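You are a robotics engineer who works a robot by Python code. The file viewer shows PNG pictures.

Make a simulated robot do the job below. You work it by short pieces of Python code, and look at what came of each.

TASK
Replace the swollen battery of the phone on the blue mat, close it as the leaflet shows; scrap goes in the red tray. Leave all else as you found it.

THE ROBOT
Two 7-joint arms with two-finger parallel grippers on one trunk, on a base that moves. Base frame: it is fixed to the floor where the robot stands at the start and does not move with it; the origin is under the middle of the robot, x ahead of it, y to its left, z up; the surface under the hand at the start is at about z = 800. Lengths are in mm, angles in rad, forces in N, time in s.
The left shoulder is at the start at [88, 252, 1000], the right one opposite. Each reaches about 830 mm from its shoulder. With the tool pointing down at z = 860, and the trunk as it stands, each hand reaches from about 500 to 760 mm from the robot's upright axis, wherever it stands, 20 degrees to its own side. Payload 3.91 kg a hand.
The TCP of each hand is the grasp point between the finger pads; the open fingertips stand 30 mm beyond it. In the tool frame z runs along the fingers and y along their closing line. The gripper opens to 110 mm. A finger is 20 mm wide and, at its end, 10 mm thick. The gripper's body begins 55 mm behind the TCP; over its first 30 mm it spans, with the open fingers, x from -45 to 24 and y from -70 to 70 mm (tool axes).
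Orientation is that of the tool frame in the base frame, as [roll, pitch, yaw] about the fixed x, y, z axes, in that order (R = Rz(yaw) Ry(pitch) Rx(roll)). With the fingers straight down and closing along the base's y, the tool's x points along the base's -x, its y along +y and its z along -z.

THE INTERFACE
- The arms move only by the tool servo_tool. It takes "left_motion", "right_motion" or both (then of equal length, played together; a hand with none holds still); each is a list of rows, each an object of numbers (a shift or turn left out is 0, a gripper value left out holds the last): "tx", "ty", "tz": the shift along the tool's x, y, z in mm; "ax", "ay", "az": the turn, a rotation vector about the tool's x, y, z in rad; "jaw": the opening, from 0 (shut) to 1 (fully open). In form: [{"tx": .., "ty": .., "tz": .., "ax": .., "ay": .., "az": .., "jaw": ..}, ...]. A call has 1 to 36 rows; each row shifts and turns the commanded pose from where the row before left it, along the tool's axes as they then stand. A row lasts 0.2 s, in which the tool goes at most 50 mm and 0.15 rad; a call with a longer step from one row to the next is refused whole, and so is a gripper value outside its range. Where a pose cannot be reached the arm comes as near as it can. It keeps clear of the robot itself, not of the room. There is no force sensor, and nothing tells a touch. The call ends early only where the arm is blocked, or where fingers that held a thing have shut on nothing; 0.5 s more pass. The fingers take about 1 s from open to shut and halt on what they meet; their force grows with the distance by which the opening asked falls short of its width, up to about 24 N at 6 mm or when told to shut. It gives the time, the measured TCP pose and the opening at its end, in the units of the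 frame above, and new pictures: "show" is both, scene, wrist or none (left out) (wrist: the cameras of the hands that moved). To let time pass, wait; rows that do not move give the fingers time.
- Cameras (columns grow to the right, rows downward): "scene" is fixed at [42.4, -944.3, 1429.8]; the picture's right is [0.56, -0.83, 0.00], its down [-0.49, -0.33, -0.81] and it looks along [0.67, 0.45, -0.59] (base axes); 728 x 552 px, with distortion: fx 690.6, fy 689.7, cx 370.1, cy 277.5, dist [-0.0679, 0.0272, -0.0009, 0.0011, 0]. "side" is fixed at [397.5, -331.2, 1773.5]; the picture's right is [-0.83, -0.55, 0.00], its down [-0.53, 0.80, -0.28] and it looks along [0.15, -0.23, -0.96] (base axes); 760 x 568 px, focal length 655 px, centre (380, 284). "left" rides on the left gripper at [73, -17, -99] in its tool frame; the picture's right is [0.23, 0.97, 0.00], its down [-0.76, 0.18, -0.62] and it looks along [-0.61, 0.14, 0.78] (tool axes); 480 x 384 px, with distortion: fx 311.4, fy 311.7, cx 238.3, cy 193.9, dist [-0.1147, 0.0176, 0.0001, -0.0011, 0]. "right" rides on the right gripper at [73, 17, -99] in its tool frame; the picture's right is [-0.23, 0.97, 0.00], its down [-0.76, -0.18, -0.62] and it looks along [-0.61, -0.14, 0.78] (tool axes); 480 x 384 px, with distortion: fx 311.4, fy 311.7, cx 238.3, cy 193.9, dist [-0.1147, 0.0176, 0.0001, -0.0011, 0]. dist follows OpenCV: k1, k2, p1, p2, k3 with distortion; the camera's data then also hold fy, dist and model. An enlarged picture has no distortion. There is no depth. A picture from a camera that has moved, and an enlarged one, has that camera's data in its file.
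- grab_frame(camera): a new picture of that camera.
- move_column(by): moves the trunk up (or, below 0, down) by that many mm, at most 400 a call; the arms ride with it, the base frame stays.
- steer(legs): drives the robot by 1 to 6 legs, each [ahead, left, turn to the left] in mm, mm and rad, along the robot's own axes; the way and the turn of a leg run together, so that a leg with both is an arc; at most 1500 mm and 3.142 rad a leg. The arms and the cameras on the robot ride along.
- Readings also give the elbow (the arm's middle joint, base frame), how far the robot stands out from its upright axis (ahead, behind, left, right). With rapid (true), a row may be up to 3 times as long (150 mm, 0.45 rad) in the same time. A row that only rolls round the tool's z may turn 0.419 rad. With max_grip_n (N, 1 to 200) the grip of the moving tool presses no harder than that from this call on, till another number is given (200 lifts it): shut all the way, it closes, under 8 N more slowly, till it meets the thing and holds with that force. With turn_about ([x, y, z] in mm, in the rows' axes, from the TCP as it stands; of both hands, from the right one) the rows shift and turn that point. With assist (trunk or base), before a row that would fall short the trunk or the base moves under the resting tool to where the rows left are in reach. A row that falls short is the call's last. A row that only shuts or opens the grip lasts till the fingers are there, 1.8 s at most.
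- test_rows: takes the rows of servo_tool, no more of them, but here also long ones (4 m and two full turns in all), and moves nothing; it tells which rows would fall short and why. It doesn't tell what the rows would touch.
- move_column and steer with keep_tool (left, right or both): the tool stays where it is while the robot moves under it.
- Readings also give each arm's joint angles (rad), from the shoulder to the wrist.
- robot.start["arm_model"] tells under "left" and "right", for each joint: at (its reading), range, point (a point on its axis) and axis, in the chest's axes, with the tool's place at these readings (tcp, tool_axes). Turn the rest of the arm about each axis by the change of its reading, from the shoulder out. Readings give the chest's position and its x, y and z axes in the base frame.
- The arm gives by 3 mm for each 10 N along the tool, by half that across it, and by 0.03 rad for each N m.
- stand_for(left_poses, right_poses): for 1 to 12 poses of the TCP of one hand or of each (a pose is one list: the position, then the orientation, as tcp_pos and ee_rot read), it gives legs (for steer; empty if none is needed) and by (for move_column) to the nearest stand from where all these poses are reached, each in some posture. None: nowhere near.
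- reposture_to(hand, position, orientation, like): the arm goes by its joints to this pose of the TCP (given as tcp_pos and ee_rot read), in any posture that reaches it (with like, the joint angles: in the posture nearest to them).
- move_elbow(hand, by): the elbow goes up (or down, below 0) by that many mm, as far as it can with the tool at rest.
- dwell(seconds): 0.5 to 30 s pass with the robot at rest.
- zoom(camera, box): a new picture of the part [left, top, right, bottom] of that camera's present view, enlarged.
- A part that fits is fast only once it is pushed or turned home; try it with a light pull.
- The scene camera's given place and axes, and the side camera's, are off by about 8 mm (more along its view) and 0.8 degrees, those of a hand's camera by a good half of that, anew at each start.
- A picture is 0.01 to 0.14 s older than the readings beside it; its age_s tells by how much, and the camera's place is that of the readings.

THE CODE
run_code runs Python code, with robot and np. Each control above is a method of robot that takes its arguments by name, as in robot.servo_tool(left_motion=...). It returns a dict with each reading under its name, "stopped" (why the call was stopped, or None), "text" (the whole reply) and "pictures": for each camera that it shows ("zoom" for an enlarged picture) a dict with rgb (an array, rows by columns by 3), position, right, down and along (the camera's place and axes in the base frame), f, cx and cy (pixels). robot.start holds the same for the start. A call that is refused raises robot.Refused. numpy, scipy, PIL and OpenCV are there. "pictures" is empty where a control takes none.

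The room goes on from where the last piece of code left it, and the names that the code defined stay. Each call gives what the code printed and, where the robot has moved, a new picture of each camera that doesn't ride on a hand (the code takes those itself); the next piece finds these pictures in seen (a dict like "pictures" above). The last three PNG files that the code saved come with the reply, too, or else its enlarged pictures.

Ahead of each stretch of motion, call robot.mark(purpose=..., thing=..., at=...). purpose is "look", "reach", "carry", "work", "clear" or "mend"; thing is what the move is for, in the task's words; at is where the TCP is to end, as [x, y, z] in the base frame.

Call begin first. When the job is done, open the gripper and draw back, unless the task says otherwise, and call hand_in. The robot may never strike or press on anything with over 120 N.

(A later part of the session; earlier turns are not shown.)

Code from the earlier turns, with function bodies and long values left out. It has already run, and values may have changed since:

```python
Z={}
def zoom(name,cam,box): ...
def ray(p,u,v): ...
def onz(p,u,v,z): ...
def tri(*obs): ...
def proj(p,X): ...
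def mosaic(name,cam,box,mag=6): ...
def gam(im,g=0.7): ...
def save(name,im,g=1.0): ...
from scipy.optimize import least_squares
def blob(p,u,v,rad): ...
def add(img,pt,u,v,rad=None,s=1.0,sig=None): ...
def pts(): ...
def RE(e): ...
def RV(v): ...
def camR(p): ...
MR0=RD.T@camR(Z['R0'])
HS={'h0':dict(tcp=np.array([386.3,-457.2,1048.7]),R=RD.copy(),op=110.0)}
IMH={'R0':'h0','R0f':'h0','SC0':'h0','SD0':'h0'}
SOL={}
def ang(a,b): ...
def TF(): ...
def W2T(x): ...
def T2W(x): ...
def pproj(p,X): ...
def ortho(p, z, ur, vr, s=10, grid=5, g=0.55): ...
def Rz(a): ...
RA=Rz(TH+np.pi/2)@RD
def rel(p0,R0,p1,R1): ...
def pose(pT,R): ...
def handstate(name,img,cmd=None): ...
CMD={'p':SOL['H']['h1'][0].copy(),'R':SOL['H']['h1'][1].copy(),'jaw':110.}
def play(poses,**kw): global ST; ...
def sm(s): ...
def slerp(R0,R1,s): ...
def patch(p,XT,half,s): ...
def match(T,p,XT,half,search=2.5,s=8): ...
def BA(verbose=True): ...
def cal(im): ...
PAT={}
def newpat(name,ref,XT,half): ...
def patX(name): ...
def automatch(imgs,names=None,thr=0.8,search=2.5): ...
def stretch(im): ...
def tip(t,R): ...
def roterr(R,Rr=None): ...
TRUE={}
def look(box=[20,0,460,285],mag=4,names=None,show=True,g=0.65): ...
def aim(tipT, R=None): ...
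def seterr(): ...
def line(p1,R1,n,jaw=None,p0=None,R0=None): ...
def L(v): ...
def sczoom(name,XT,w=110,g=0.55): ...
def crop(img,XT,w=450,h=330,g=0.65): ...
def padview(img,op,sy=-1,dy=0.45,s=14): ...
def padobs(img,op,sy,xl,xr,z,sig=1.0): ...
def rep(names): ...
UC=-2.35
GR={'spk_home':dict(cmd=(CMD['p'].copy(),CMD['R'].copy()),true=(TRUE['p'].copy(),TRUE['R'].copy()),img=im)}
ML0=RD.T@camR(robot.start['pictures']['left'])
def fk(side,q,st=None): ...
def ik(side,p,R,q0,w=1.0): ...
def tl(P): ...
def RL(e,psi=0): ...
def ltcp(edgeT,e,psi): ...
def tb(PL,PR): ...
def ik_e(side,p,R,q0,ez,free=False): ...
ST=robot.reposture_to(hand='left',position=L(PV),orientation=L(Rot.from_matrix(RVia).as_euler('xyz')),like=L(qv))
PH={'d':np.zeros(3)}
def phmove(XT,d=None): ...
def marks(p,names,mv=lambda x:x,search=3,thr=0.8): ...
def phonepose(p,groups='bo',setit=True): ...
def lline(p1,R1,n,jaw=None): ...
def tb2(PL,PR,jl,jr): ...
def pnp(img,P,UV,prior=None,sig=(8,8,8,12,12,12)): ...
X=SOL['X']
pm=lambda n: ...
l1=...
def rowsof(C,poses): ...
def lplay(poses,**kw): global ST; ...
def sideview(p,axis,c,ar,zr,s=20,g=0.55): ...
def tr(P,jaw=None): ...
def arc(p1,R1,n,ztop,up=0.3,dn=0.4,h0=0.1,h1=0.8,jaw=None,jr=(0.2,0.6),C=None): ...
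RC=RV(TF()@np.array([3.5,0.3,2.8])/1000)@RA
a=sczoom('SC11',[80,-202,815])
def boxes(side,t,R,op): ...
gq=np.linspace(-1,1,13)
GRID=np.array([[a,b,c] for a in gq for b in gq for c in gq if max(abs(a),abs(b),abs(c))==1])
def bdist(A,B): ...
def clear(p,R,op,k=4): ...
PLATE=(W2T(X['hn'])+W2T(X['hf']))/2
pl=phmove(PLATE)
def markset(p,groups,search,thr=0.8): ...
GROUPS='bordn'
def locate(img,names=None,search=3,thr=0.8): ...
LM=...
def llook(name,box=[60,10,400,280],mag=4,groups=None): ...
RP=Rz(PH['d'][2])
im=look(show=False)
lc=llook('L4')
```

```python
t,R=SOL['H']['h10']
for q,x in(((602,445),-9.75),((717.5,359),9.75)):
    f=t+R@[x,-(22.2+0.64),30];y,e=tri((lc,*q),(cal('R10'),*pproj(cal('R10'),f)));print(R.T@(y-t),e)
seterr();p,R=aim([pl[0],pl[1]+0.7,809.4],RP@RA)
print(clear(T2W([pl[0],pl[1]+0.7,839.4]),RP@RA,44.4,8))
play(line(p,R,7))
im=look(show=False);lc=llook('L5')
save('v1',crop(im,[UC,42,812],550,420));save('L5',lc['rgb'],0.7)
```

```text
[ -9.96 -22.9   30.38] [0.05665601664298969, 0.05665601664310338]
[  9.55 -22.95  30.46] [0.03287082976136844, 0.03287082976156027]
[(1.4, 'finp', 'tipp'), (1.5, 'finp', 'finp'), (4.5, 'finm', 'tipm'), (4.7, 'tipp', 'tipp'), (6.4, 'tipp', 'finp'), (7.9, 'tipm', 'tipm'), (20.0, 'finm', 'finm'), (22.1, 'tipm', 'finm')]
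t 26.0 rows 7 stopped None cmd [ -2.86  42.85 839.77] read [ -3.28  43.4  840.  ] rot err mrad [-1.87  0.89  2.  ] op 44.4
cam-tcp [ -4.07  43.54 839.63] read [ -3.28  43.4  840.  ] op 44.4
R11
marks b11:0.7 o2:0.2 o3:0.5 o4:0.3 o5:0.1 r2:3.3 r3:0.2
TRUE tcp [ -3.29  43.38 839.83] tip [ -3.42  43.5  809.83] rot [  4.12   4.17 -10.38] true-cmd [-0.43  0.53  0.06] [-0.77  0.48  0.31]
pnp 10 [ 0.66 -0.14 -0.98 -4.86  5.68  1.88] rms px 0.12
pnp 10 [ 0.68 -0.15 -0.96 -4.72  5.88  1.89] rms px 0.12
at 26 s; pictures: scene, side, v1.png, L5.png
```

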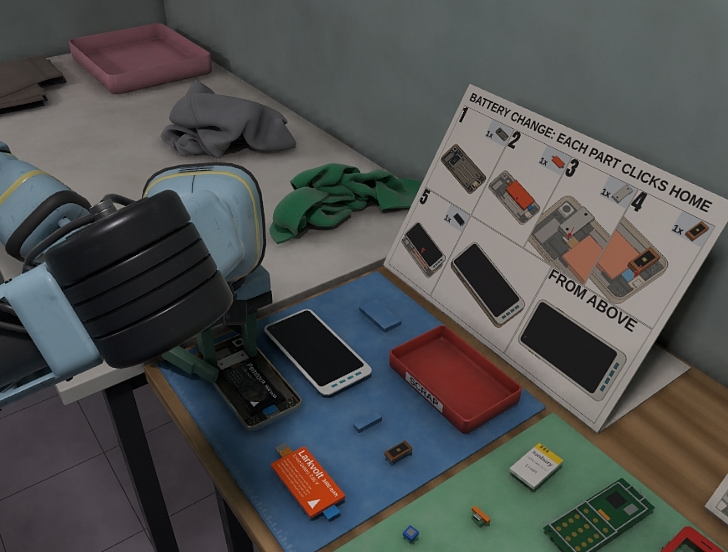

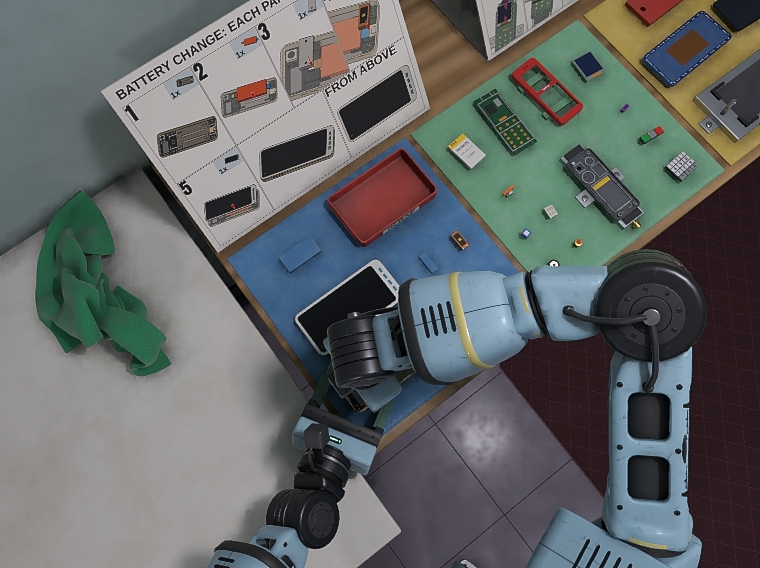

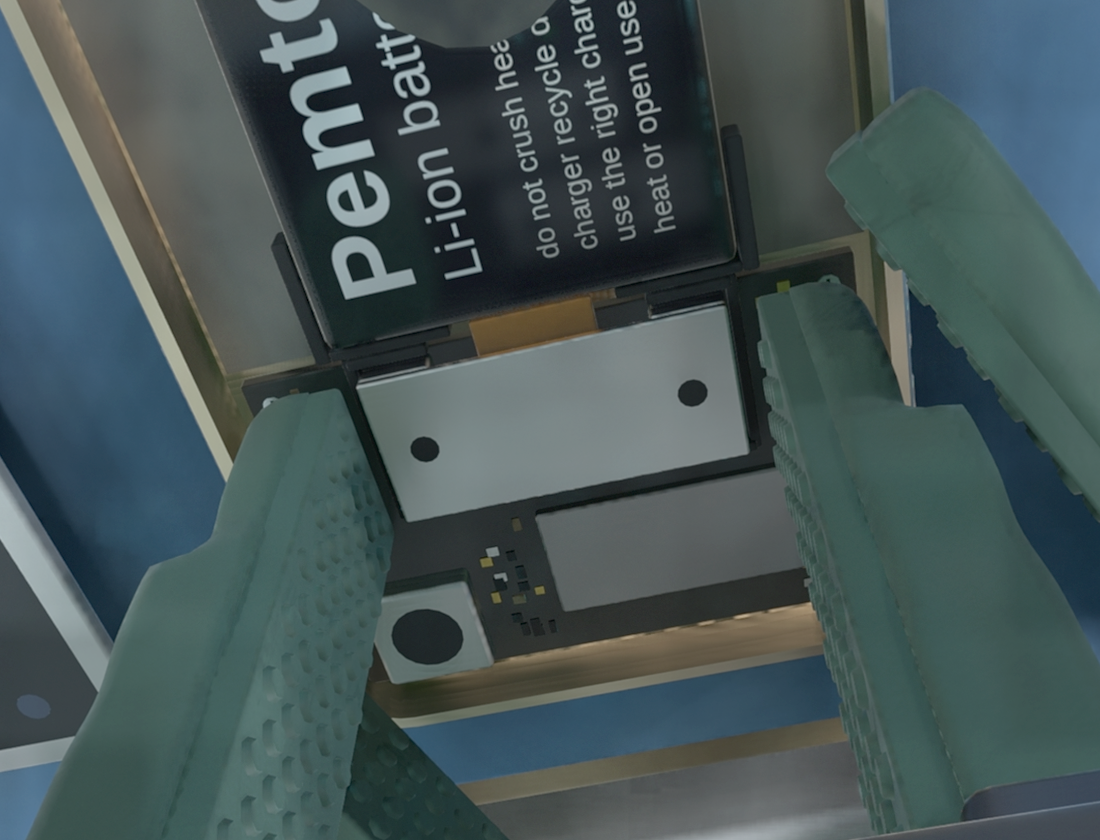

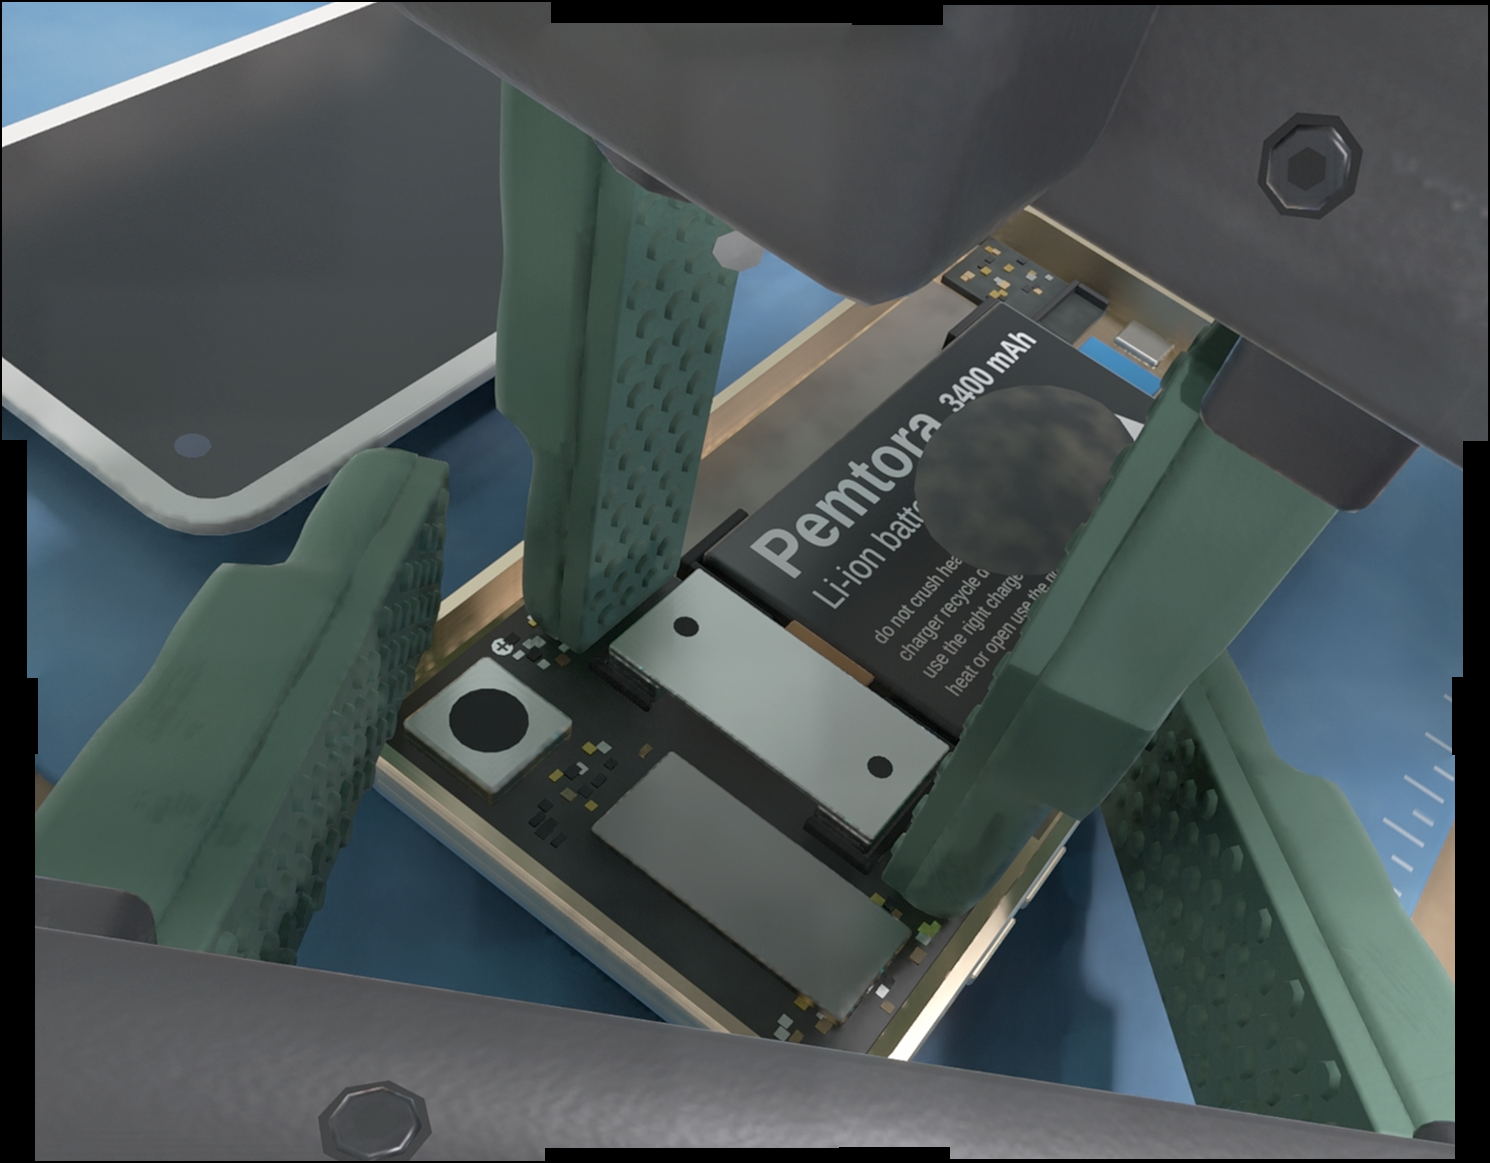

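```python
def dT(d): return TF()@np.array(d,float)
p=CMD['p']+dT([0.3,-0.3,-0.6]);R=slerp(CMD['R'],RP@RA,0.7)
play([(p,R,None),(p,R,0)],max_grip_n=20)
im=look(show=False);lc=llook('L6')
save('v1',crop(im,[UC,42,812],550,420));save('L6',lc['rgb'][400:1050,350:1250],0.7)
```

```text
t 26.8 rows 2 stopped None cmd [ -2.56  42.55 839.17] read [ -2.86  43.12 839.6 ] rot err mrad [ 0.5  -3.71 -1.51] op 39.2
cam-tcp [ -3.07  43.13 840.41] read [ -2.86  43.12 839.6 ] op 39.2
R12
marks b11:0.9 o2:0.2 o3:1.0 o4:0.4 o5:0.1 r2:2.6 d2:1.4
TRUE tcp [ -3.06  42.86 839.72] tip [ -2.98  42.93 809.72] rot [ 2.5  -2.66 -9.57] true-cmd [-0.49  0.31  0.55] [ 1.01 -3.77 -1.38]
pnp 10 [ 0.62 -0.11 -0.98 -4.95  5.68  2.21] rms px 0.12
pnp 10 [ 0.64 -0.11 -0.94 -4.75  5.79  2.19] rms px 0.11
at 27 s; pictures: scene, side, v1.png, L6.png
```

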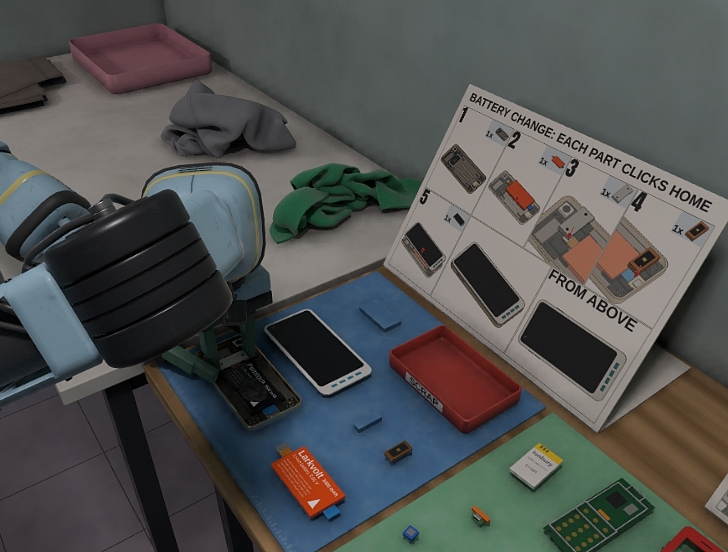

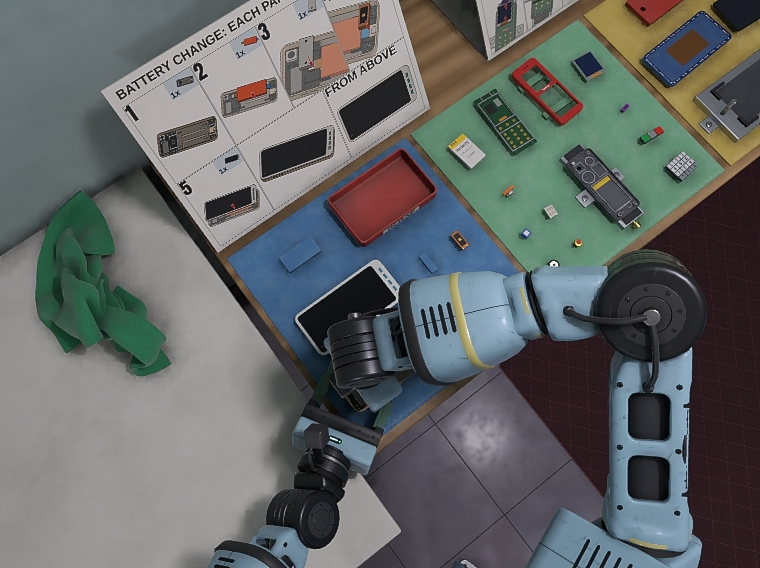

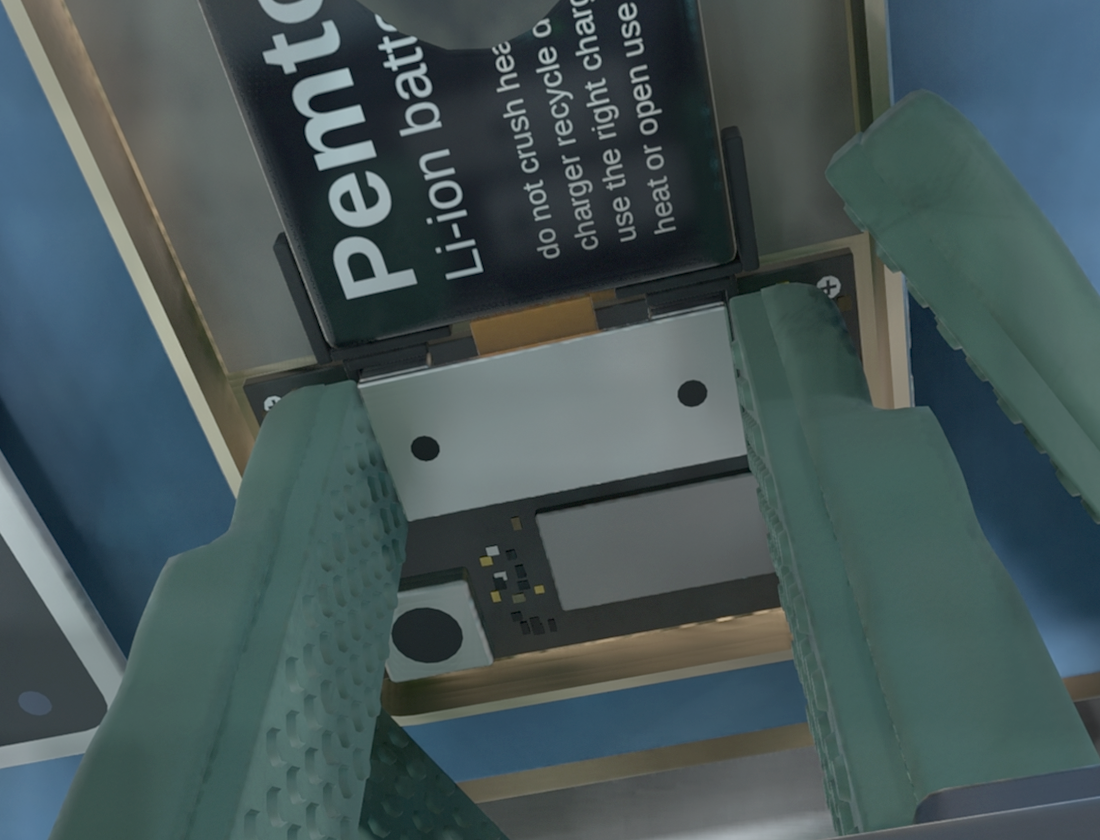

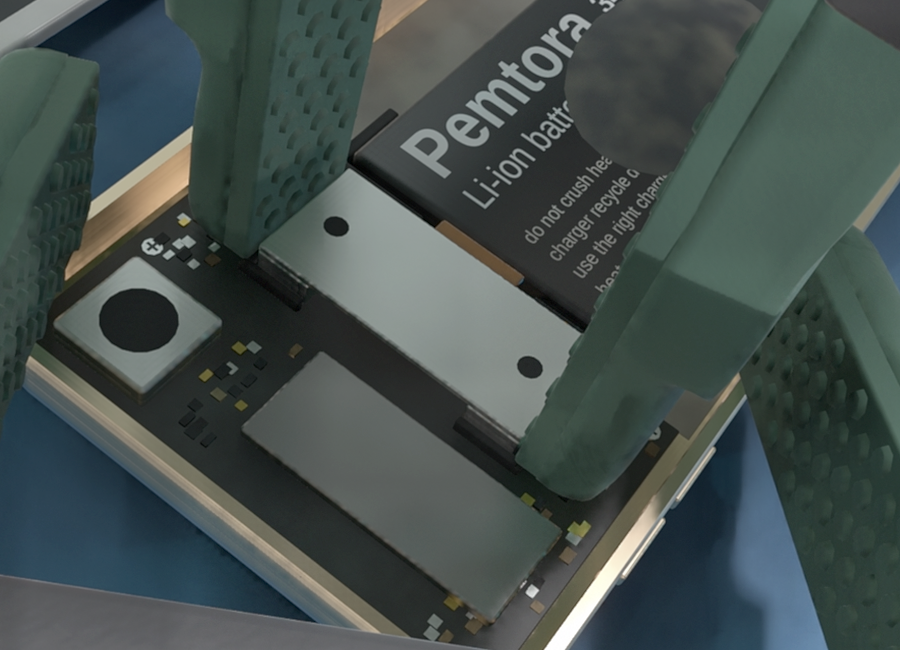

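```python
GR['pl_home']=dict(cmd=(CMD['p'].copy(),CMD['R'].copy()),true=(TRUE['p'].copy(),TRUE['R'].copy()),img=im,ph=PH['d'].copy())
robot.mark(purpose='work',thing='cover plate: pull it out of its seat',at=L(T2W([-3,42.9,853])))
play(line(CMD['p']+dT([0,0,14]),CMD['R'],6))
im=look(show=False);lc=llook('L7')
a=sczoom('SC13',[0,42,820])
save('v1',crop(im,[UC,42,818],550,420));save('L7',lc['rgb'][300:1050,350:1250],0.7);save('v2',a)
```

```text
t 28.3 rows 6 stopped None cmd [ -2.56  42.55 853.17] read [ -3.81  43.1  853.8 ] rot err mrad [-1.52 -5.69 -1.5 ] op 39.2
cam-tcp [ -2.41  42.86 853.8 ] read [ -3.81  43.1  853.8 ] op 39.2
R13
marks b6:0.4 b8:0.4 o2:0.1 o3:0.6 o4:0.1 o5:0.0 r2:3.0 r3:0.4 d2:1.6 d3:0.1
TRUE tcp [ -2.77  42.43 853.8 ] tip [ -2.66  42.46 823.8 ] rot [ 0.91 -3.76 -8.42] true-cmd [-0.21 -0.11  0.63] [-0.58 -4.87 -0.23]
pnp 10 [ 0.31 -0.06 -1.01 -5.29  4.39  2.69] rms px 1.45
pnp 9 [ 0.59 -0.16 -0.88 -4.42  6.04  2.1 ] rms px 0.13
at 28 s; pictures: scene, side, v1.png, L7.png, v2.png
```

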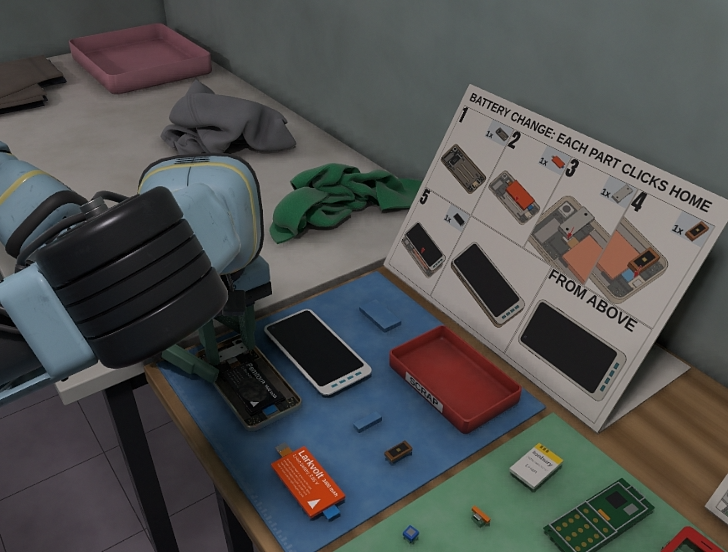

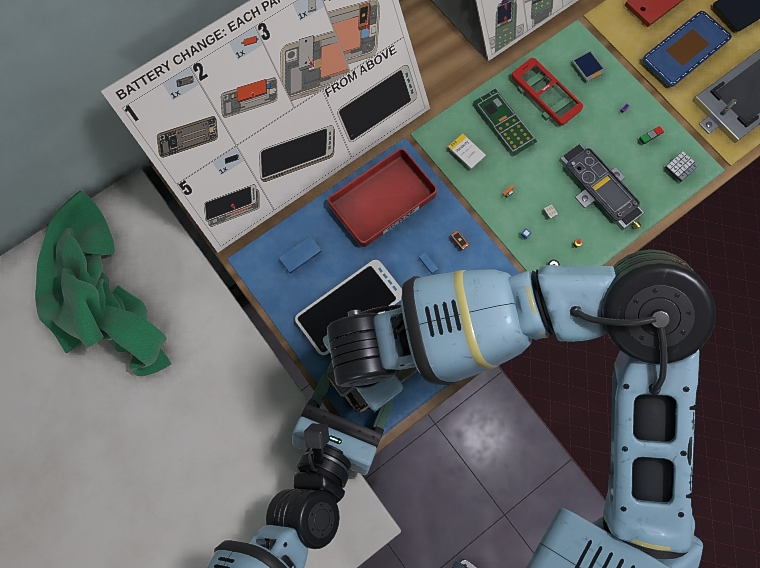

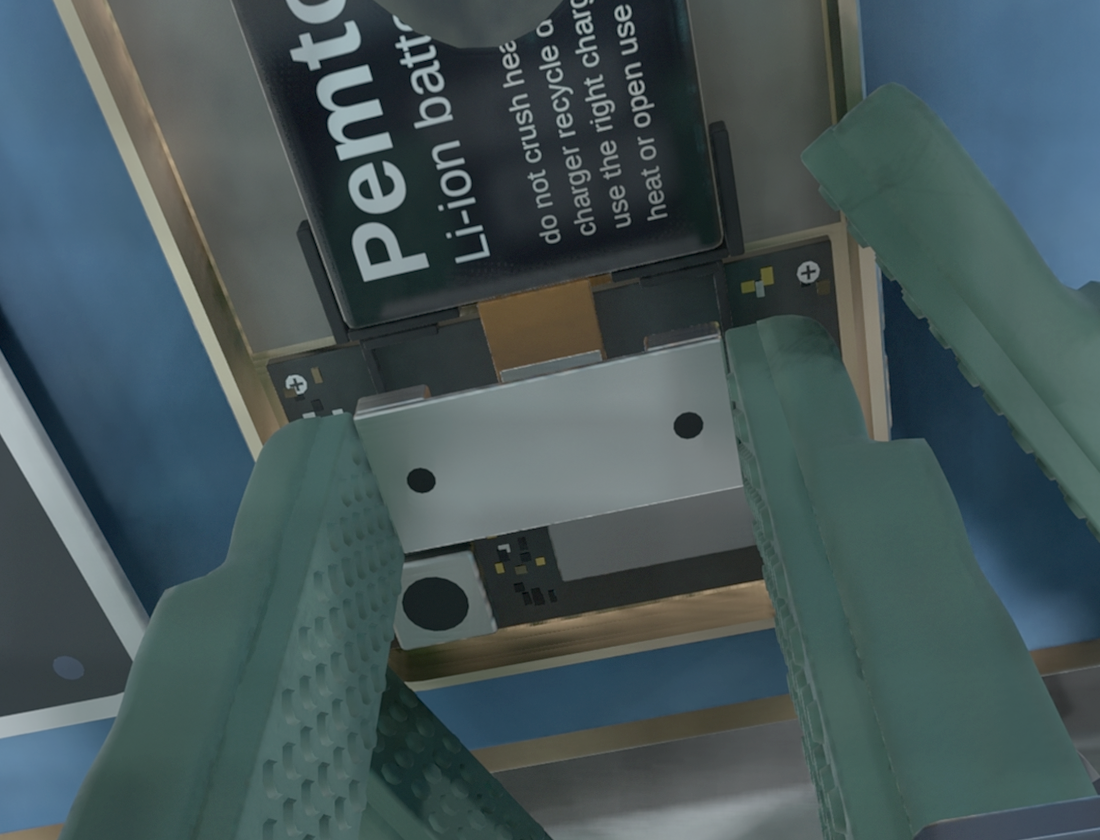

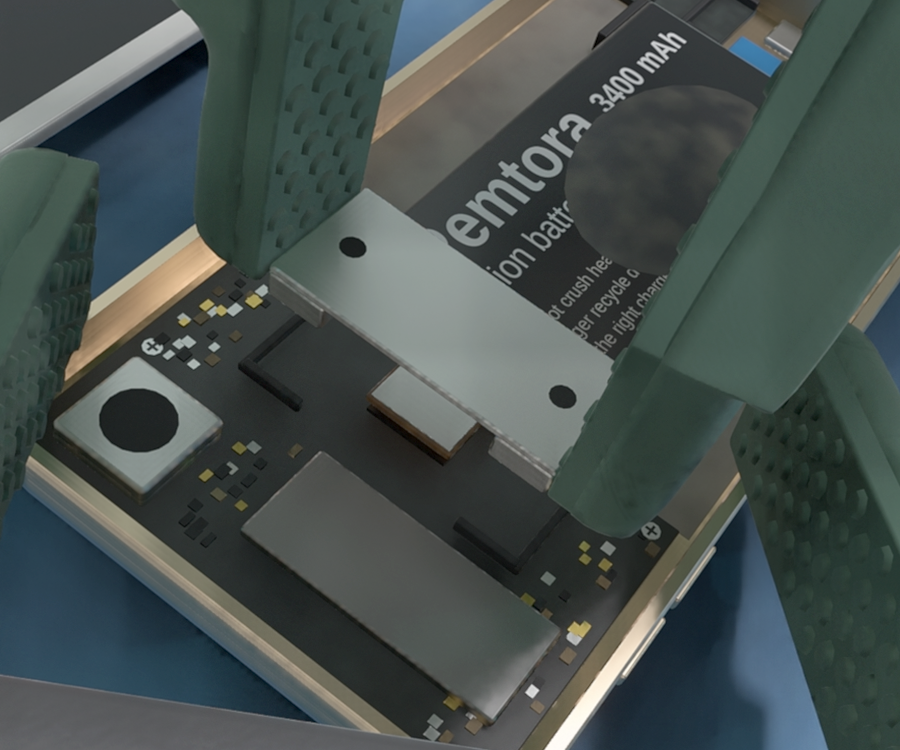

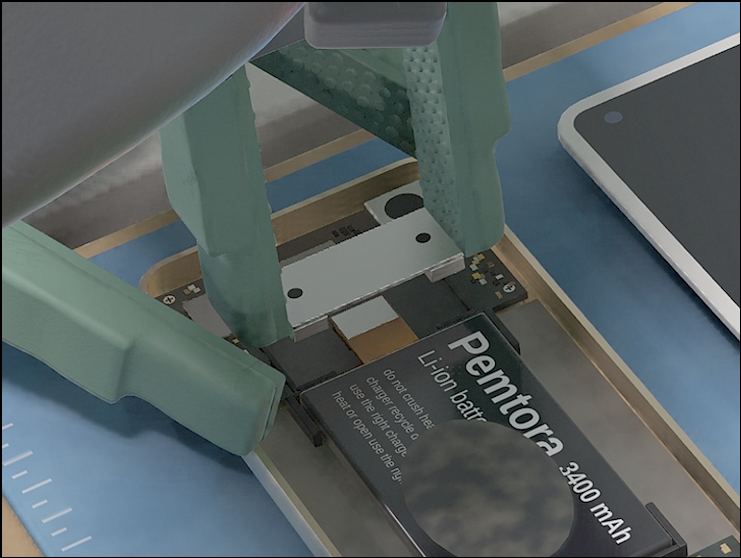

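```python
def findblob(p,XT,rmm):
    u,v=pproj(p,T2W(XT));r=rmm*p['f']/((T2W(XT)-p['position'])@p['along'])
    u,v=blob(p,u,v,r);return blob(p,u,v,r)
def plate_pose(views,c):
    H=[]
    for s_ in(-15,15):
        x,e=tri(*[(p,*findblob(p,np.array(c)+[s_,0,0],1.6)) for p in views]);H.append(W2T(x))
    H=np.array(H);d=H[1]-H[0];print('plate',H.mean(0),'yaw',round(d[1]/d[0]*1000,1),'tilt',round(d[2]/d[0]*1000,1),'len',np.linalg.norm(d).round(2),np.round(e,2));return H.mean(0),d[1]/d[0]
c,_=plate_pose([cal('R13'),lc,cal('SC13')],[-2.7,42,825.6])
sv=np.vstack([sideview(cal('SC13'),'v',c[1]-9,(-28,22),(816,828)),sideview(lc,'v',c[1]+9,(-28,22),(816,828))])
off=c-W2T(tip(TRUE['p'],TRUE['R']));print(off)
zt=810.37+4.8-off[2]
robot.mark(purpose='carry',thing='cover plate, to the middle rest',at=L(T2W([80,-141.8,zt+30])))
P=arc(T2W([80.6,-142.0-off[1],zt+30]),RC,14,886,up=0.3,dn=0.5,h0=0.17,h1=0.87)
for q in P[:7]: print(W2T(q[0]),clear(q[0],q[1],39.2,1))
play(P)
im=look(show=False)
a=sczoom('SC14',[80,-142,815]);save('v1',crop(im,[80,-142,812]));save('v2',a);save('v3',sv)
```

```text
plate [ -2.59  41.94 825.38] yaw -8.2 tilt 1.8 len 30.13 [0.11 0.09 0.14]
[ 0.07 -0.52  1.58]
[ -2.56  42.55 857.87] [(7.1, 'tipp', 'tipp')]
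[ -2.56  42.55 868.41] [(7.2, 'tipp', 'tipp')]
[ -1.61  40.43 879.49] [(13.2, 'tipp', 'tipp')]
[  3.5   29.12 885.78] [(21.3, 'tipp', 'tipp')]
[ 12.09  10.12 886.  ] [(26.3, 'tipp', 'tipp')]
[ 23.1  -14.23 886.  ] [(38.2, 'tipp', 'tipp')]
[ 35.46 -41.59 886.  ] [(63.2, 'tipp', 'tipp')]
t 31.5 rows 14 stopped None cmd [  80.6  -141.48  843.59] read [  80.57 -142.05  844.6 ] rot err mrad [-2.49 -4.89 -1.5 ] op 39.2
cam-tcp [  78.9  -143.35  845.11] read [  80.57 -142.05  844.6 ] op 39.2
R14
marks b2:0.0 d0:0.2 d1:0.2 dt1:0.5 dt2:0.3 dt3:0.3 dt4:0.4
TRUE tcp [  80.33 -141.8   844.3 ] tip [  80.42 -141.75  814.3 ] rot [ 1.58 -3.12  0.77] true-cmd [-0.27 -0.32  0.7 ] [-1.92 -3.42 -2.03]
at 31 s; pictures: scene, side, v1.png, v2.png, v3.png
```

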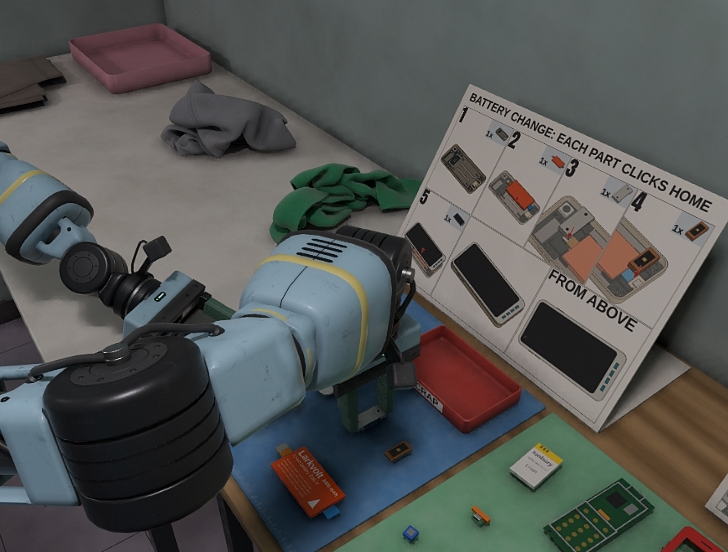

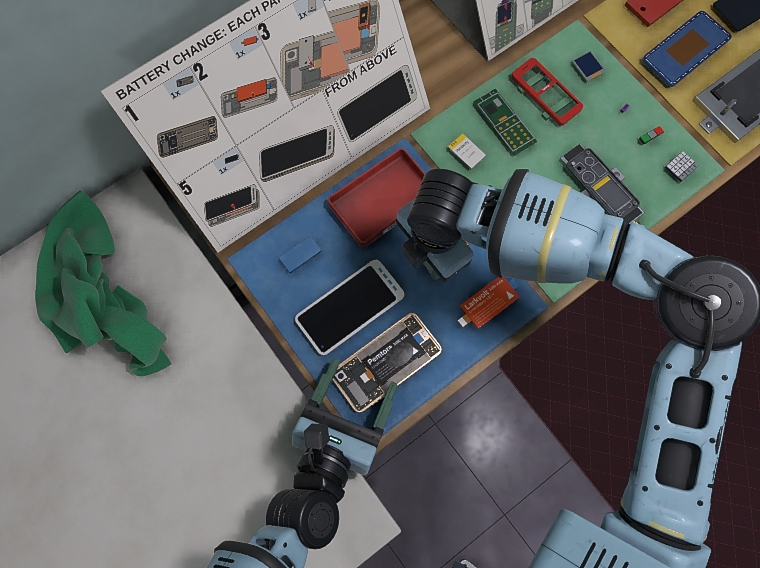

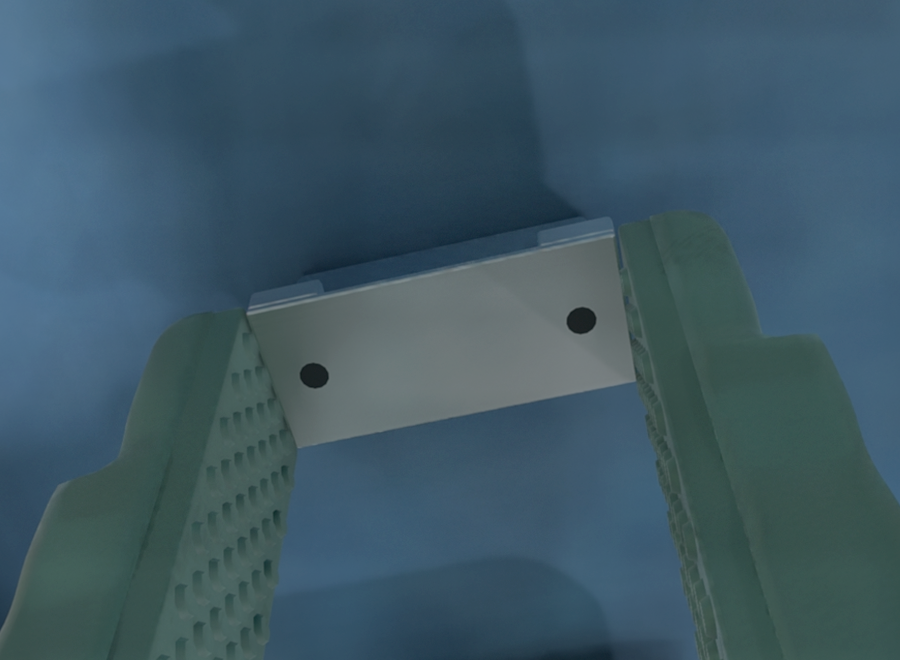

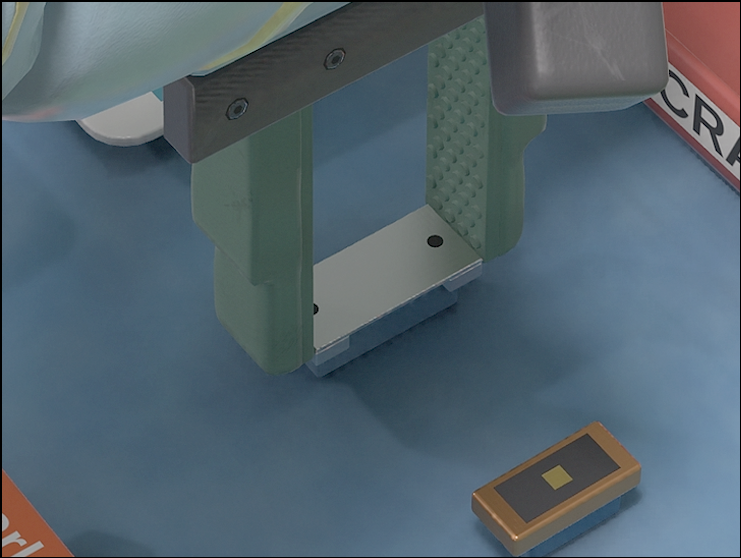

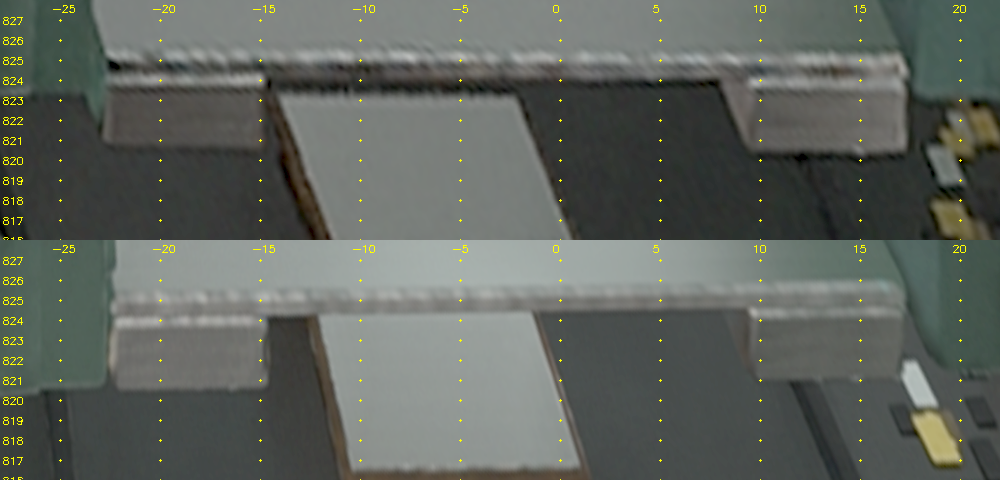

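```python
mosaic('SD14','side',[318,270,530,420],6);IMH['SD14']='h14';phonepose(cal('SD14'))
RP=Rz(PH['d'][2]);RC=RV(TF()@np.array([2.0,2.0,1.0])/1000)@RA
BAT=np.array([UC,-10.85,810.15]);b=phmove(BAT);print(b)
p=CMD['p']+dT([0,0,-0.5])
robot.mark(purpose='clear',thing='cover plate on its rest',at=L(p+[0,0,15]))
play([(p,CMD['R'],None),(p,CMD['R'],47.6)])
robot.mark(purpose='reach',thing='swollen battery',at=L(T2W([b[0],b[1],836.3])))
play(arc(T2W([b[0]+0.1,b[1]-0.2,836.2]),RP@RC,14,862,up=0.25,dn=0.42,h0=0.06,h1=0.68))
im=look(show=False);lc=llook('L8')
save('v1',crop(im,[UC,-11,812],550,420));save('L8',lc['rgb'][100:900,550:1450],0.7)
```

```text
phone 18 du,dv [-1.12 -0.37] yaw mrad -7.5 rms 0.02
[ -3.58 -11.22 810.15]
t 32.1 rows 2 stopped None cmd [  80.6  -141.48  843.09] read [  80.5  -141.86  842.8 ] rot err mrad [-2.49 -4.89 -1.5 ] op 47.6
t 35.3 rows 14 stopped None cmd [ -3.48 -11.42 836.2 ] read [ -3.07  -9.89 836.6 ] rot err mrad [ 2.   -0.42 -3.23] op 47.6
cam-tcp [ -4.6  -12.51 835.67] read [ -3.07  -9.89 836.6 ] op 47.6
R15
marks b0:0.0 b1:0.2 b4:0.4 b5:0.5 b6:0.3 o0:0.2 o1:0.1 o2:0.2 o3:0.3 o4:0.1 o5:0.1 r2:0.7 r3:0.2
TRUE tcp [ -3.7  -11.32 835.86] tip [ -3.74 -11.17 805.86] rot [ 4.72  1.39 -8.99] true-cmd [-0.22  0.11 -0.34] [ 2.71 -0.61 -2.54]
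pnp 15 [ 0.63 -0.1  -0.83 -4.34  5.7   1.2 ] rms px 0.15
pnp 15 [ 0.66 -0.11 -0.83 -4.32  5.92  1.17] rms px 0.16
at 35 s; pictures: scene, side, v1.png, L8.png
```

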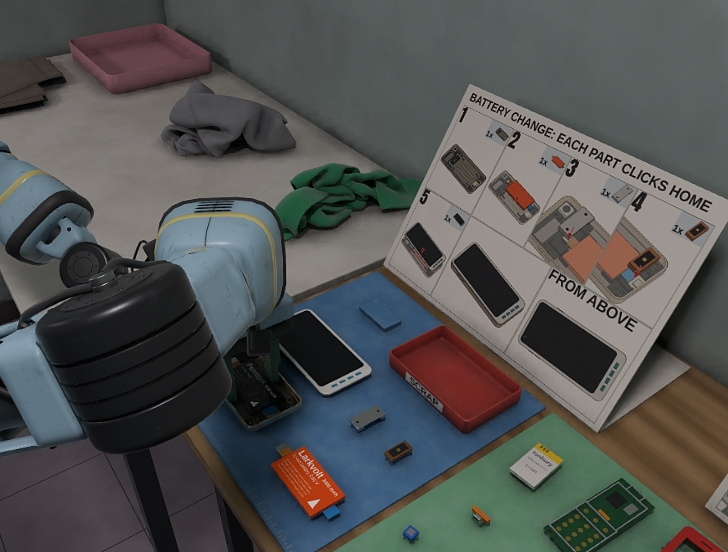

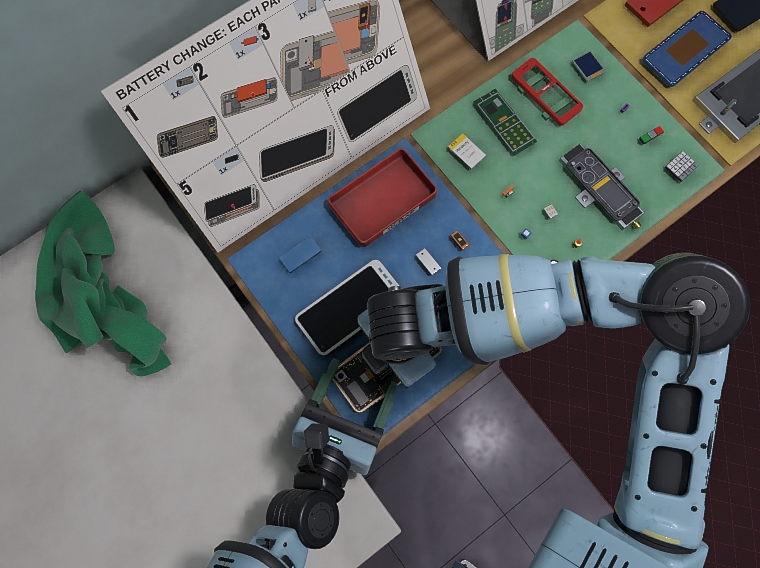

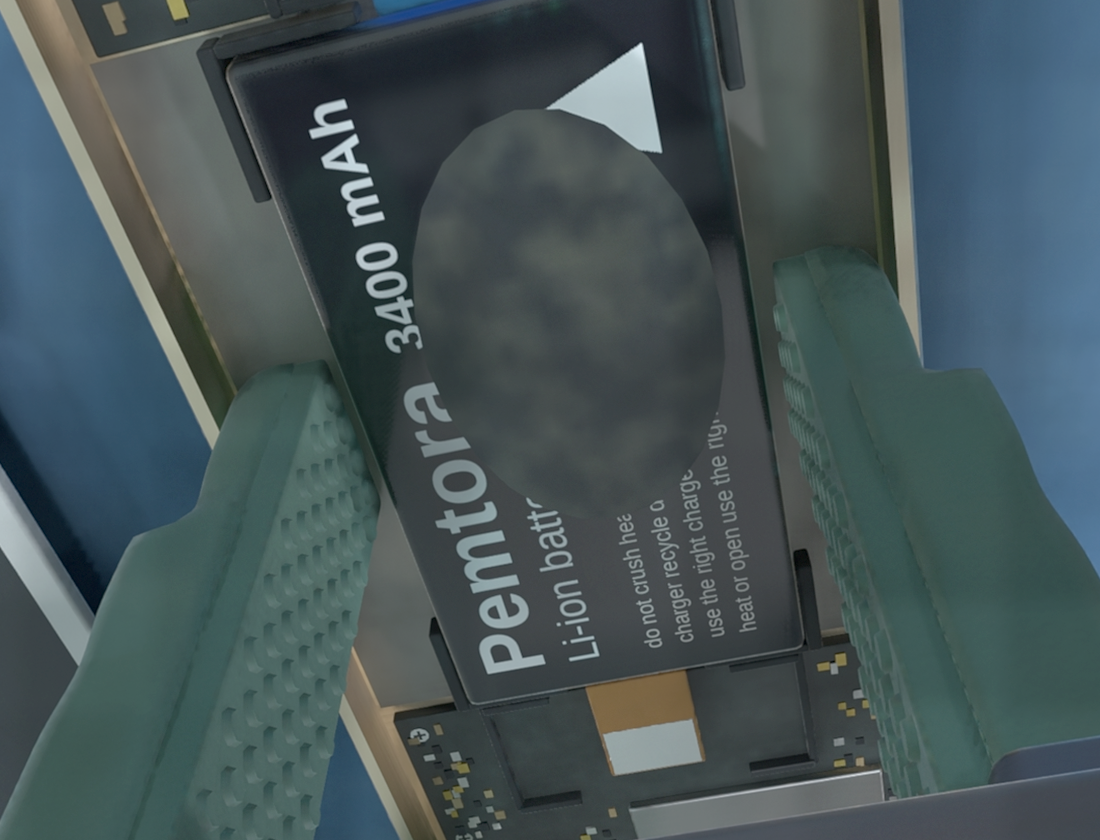

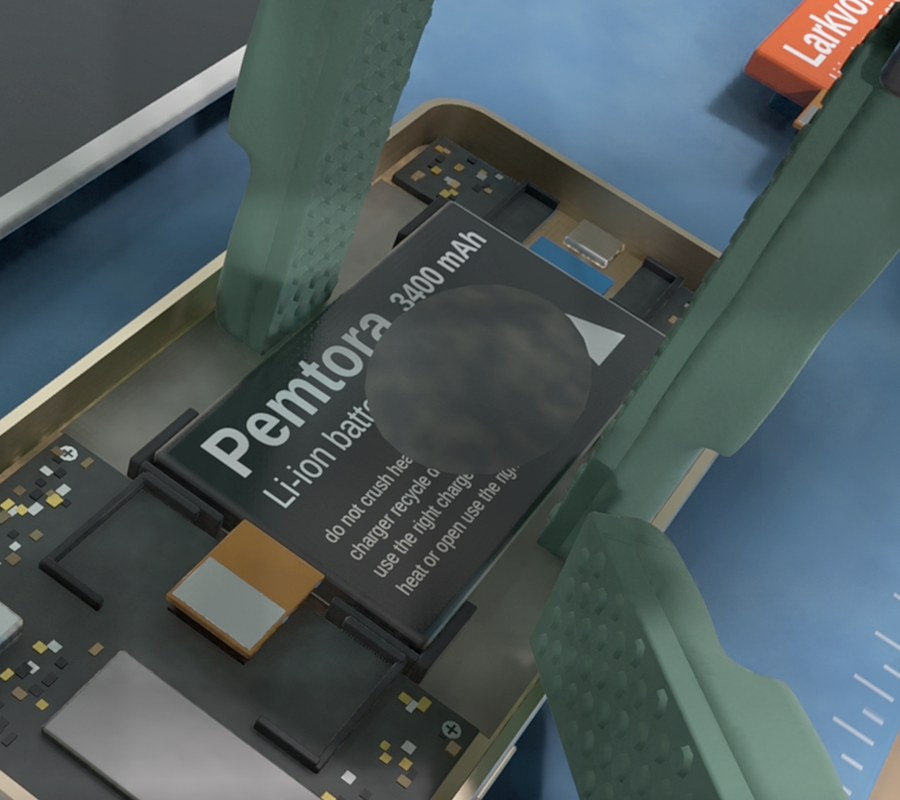

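```python
play([(CMD['p'],CMD['R'],0)],max_grip_n=16)
im=look(show=False);lc=llook('L9')
GR['bat_home']=dict(cmd=(CMD['p'].copy(),CMD['R'].copy()),true=(TRUE['p'].copy(),TRUE['R'].copy()),img=im,ph=PH['d'].copy())
robot.mark(purpose='work',thing='swollen battery: pull it out',at=L(CMD['p']+[0,0,12]))
play(line(CMD['p']+dT([0,0,12]),CMD['R'],7))
GROUPS='brdn'
im=look(show=False);lc=llook('L10')
save('v1',crop(im,[UC,-11,820],550,420));save('L10',lc['rgb'],0.7)
```

```text
t 35.9 rows 1 stopped None cmd [ -3.48 -11.42 836.2 ] read [ -2.89  -9.51 836.3 ] rot err mrad [ 2.   -0.42 -3.23] op 43.2
cam-tcp [ -4.34 -12.18 835.34] read [ -2.89  -9.51 836.3 ] op 43.2
R16
marks b0:0.1 b1:0.3 b4:0.4 b5:0.5 b6:0.3 o0:0.2 o1:0.1 o2:0.2 o3:0.2 o4:0.2 o5:0.2 r2:1.1 r3:0.8
TRUE tcp [ -3.59 -11.01 835.47] tip [ -3.6  -10.87 805.47] rot [  4.63   0.39 -10.15] true-cmd [-0.12  0.41 -0.73] [ 2.61 -1.61 -3.7 ]
pnp 16 [ 0.69 -0.09 -0.77 -3.85  6.13  0.87] rms px 0.2
pnp 16 [ 0.73 -0.1  -0.82 -4.    6.44  0.84] rms px 0.18
t 37.4 rows 7 stopped None cmd [ -3.48 -11.42 848.2 ] read [ -3.   -11.89 847.7 ] rot err mrad [ 1.99 -1.42 -3.23] op 43.1
cam-tcp [ -4.63 -13.84 847.72] read [ -3.   -11.89 847.7 ] op 43.1
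R17
marks b0:0.5 b1:0.3 b4:0.1 b5:0.5 r3:0.5 d0:1.5
TRUE tcp [ -3.15 -12.28 847.71] tip [ -3.15 -12.15 817.71] rot [ 4.4   0.13 -9.21] true-cmd [ 0.33 -0.86 -0.49] [ 2.38 -1.86 -2.76]
pnp 8 [ 0.71 -0.09 -0.82 -3.9   6.12  1.24] rms px 0.21
pnp 8 [ 0.78 -0.07 -0.84 -4.04  6.58  1.13] rms px 0.23
at 37 s; pictures: scene, side, v1.png, L10.png
```

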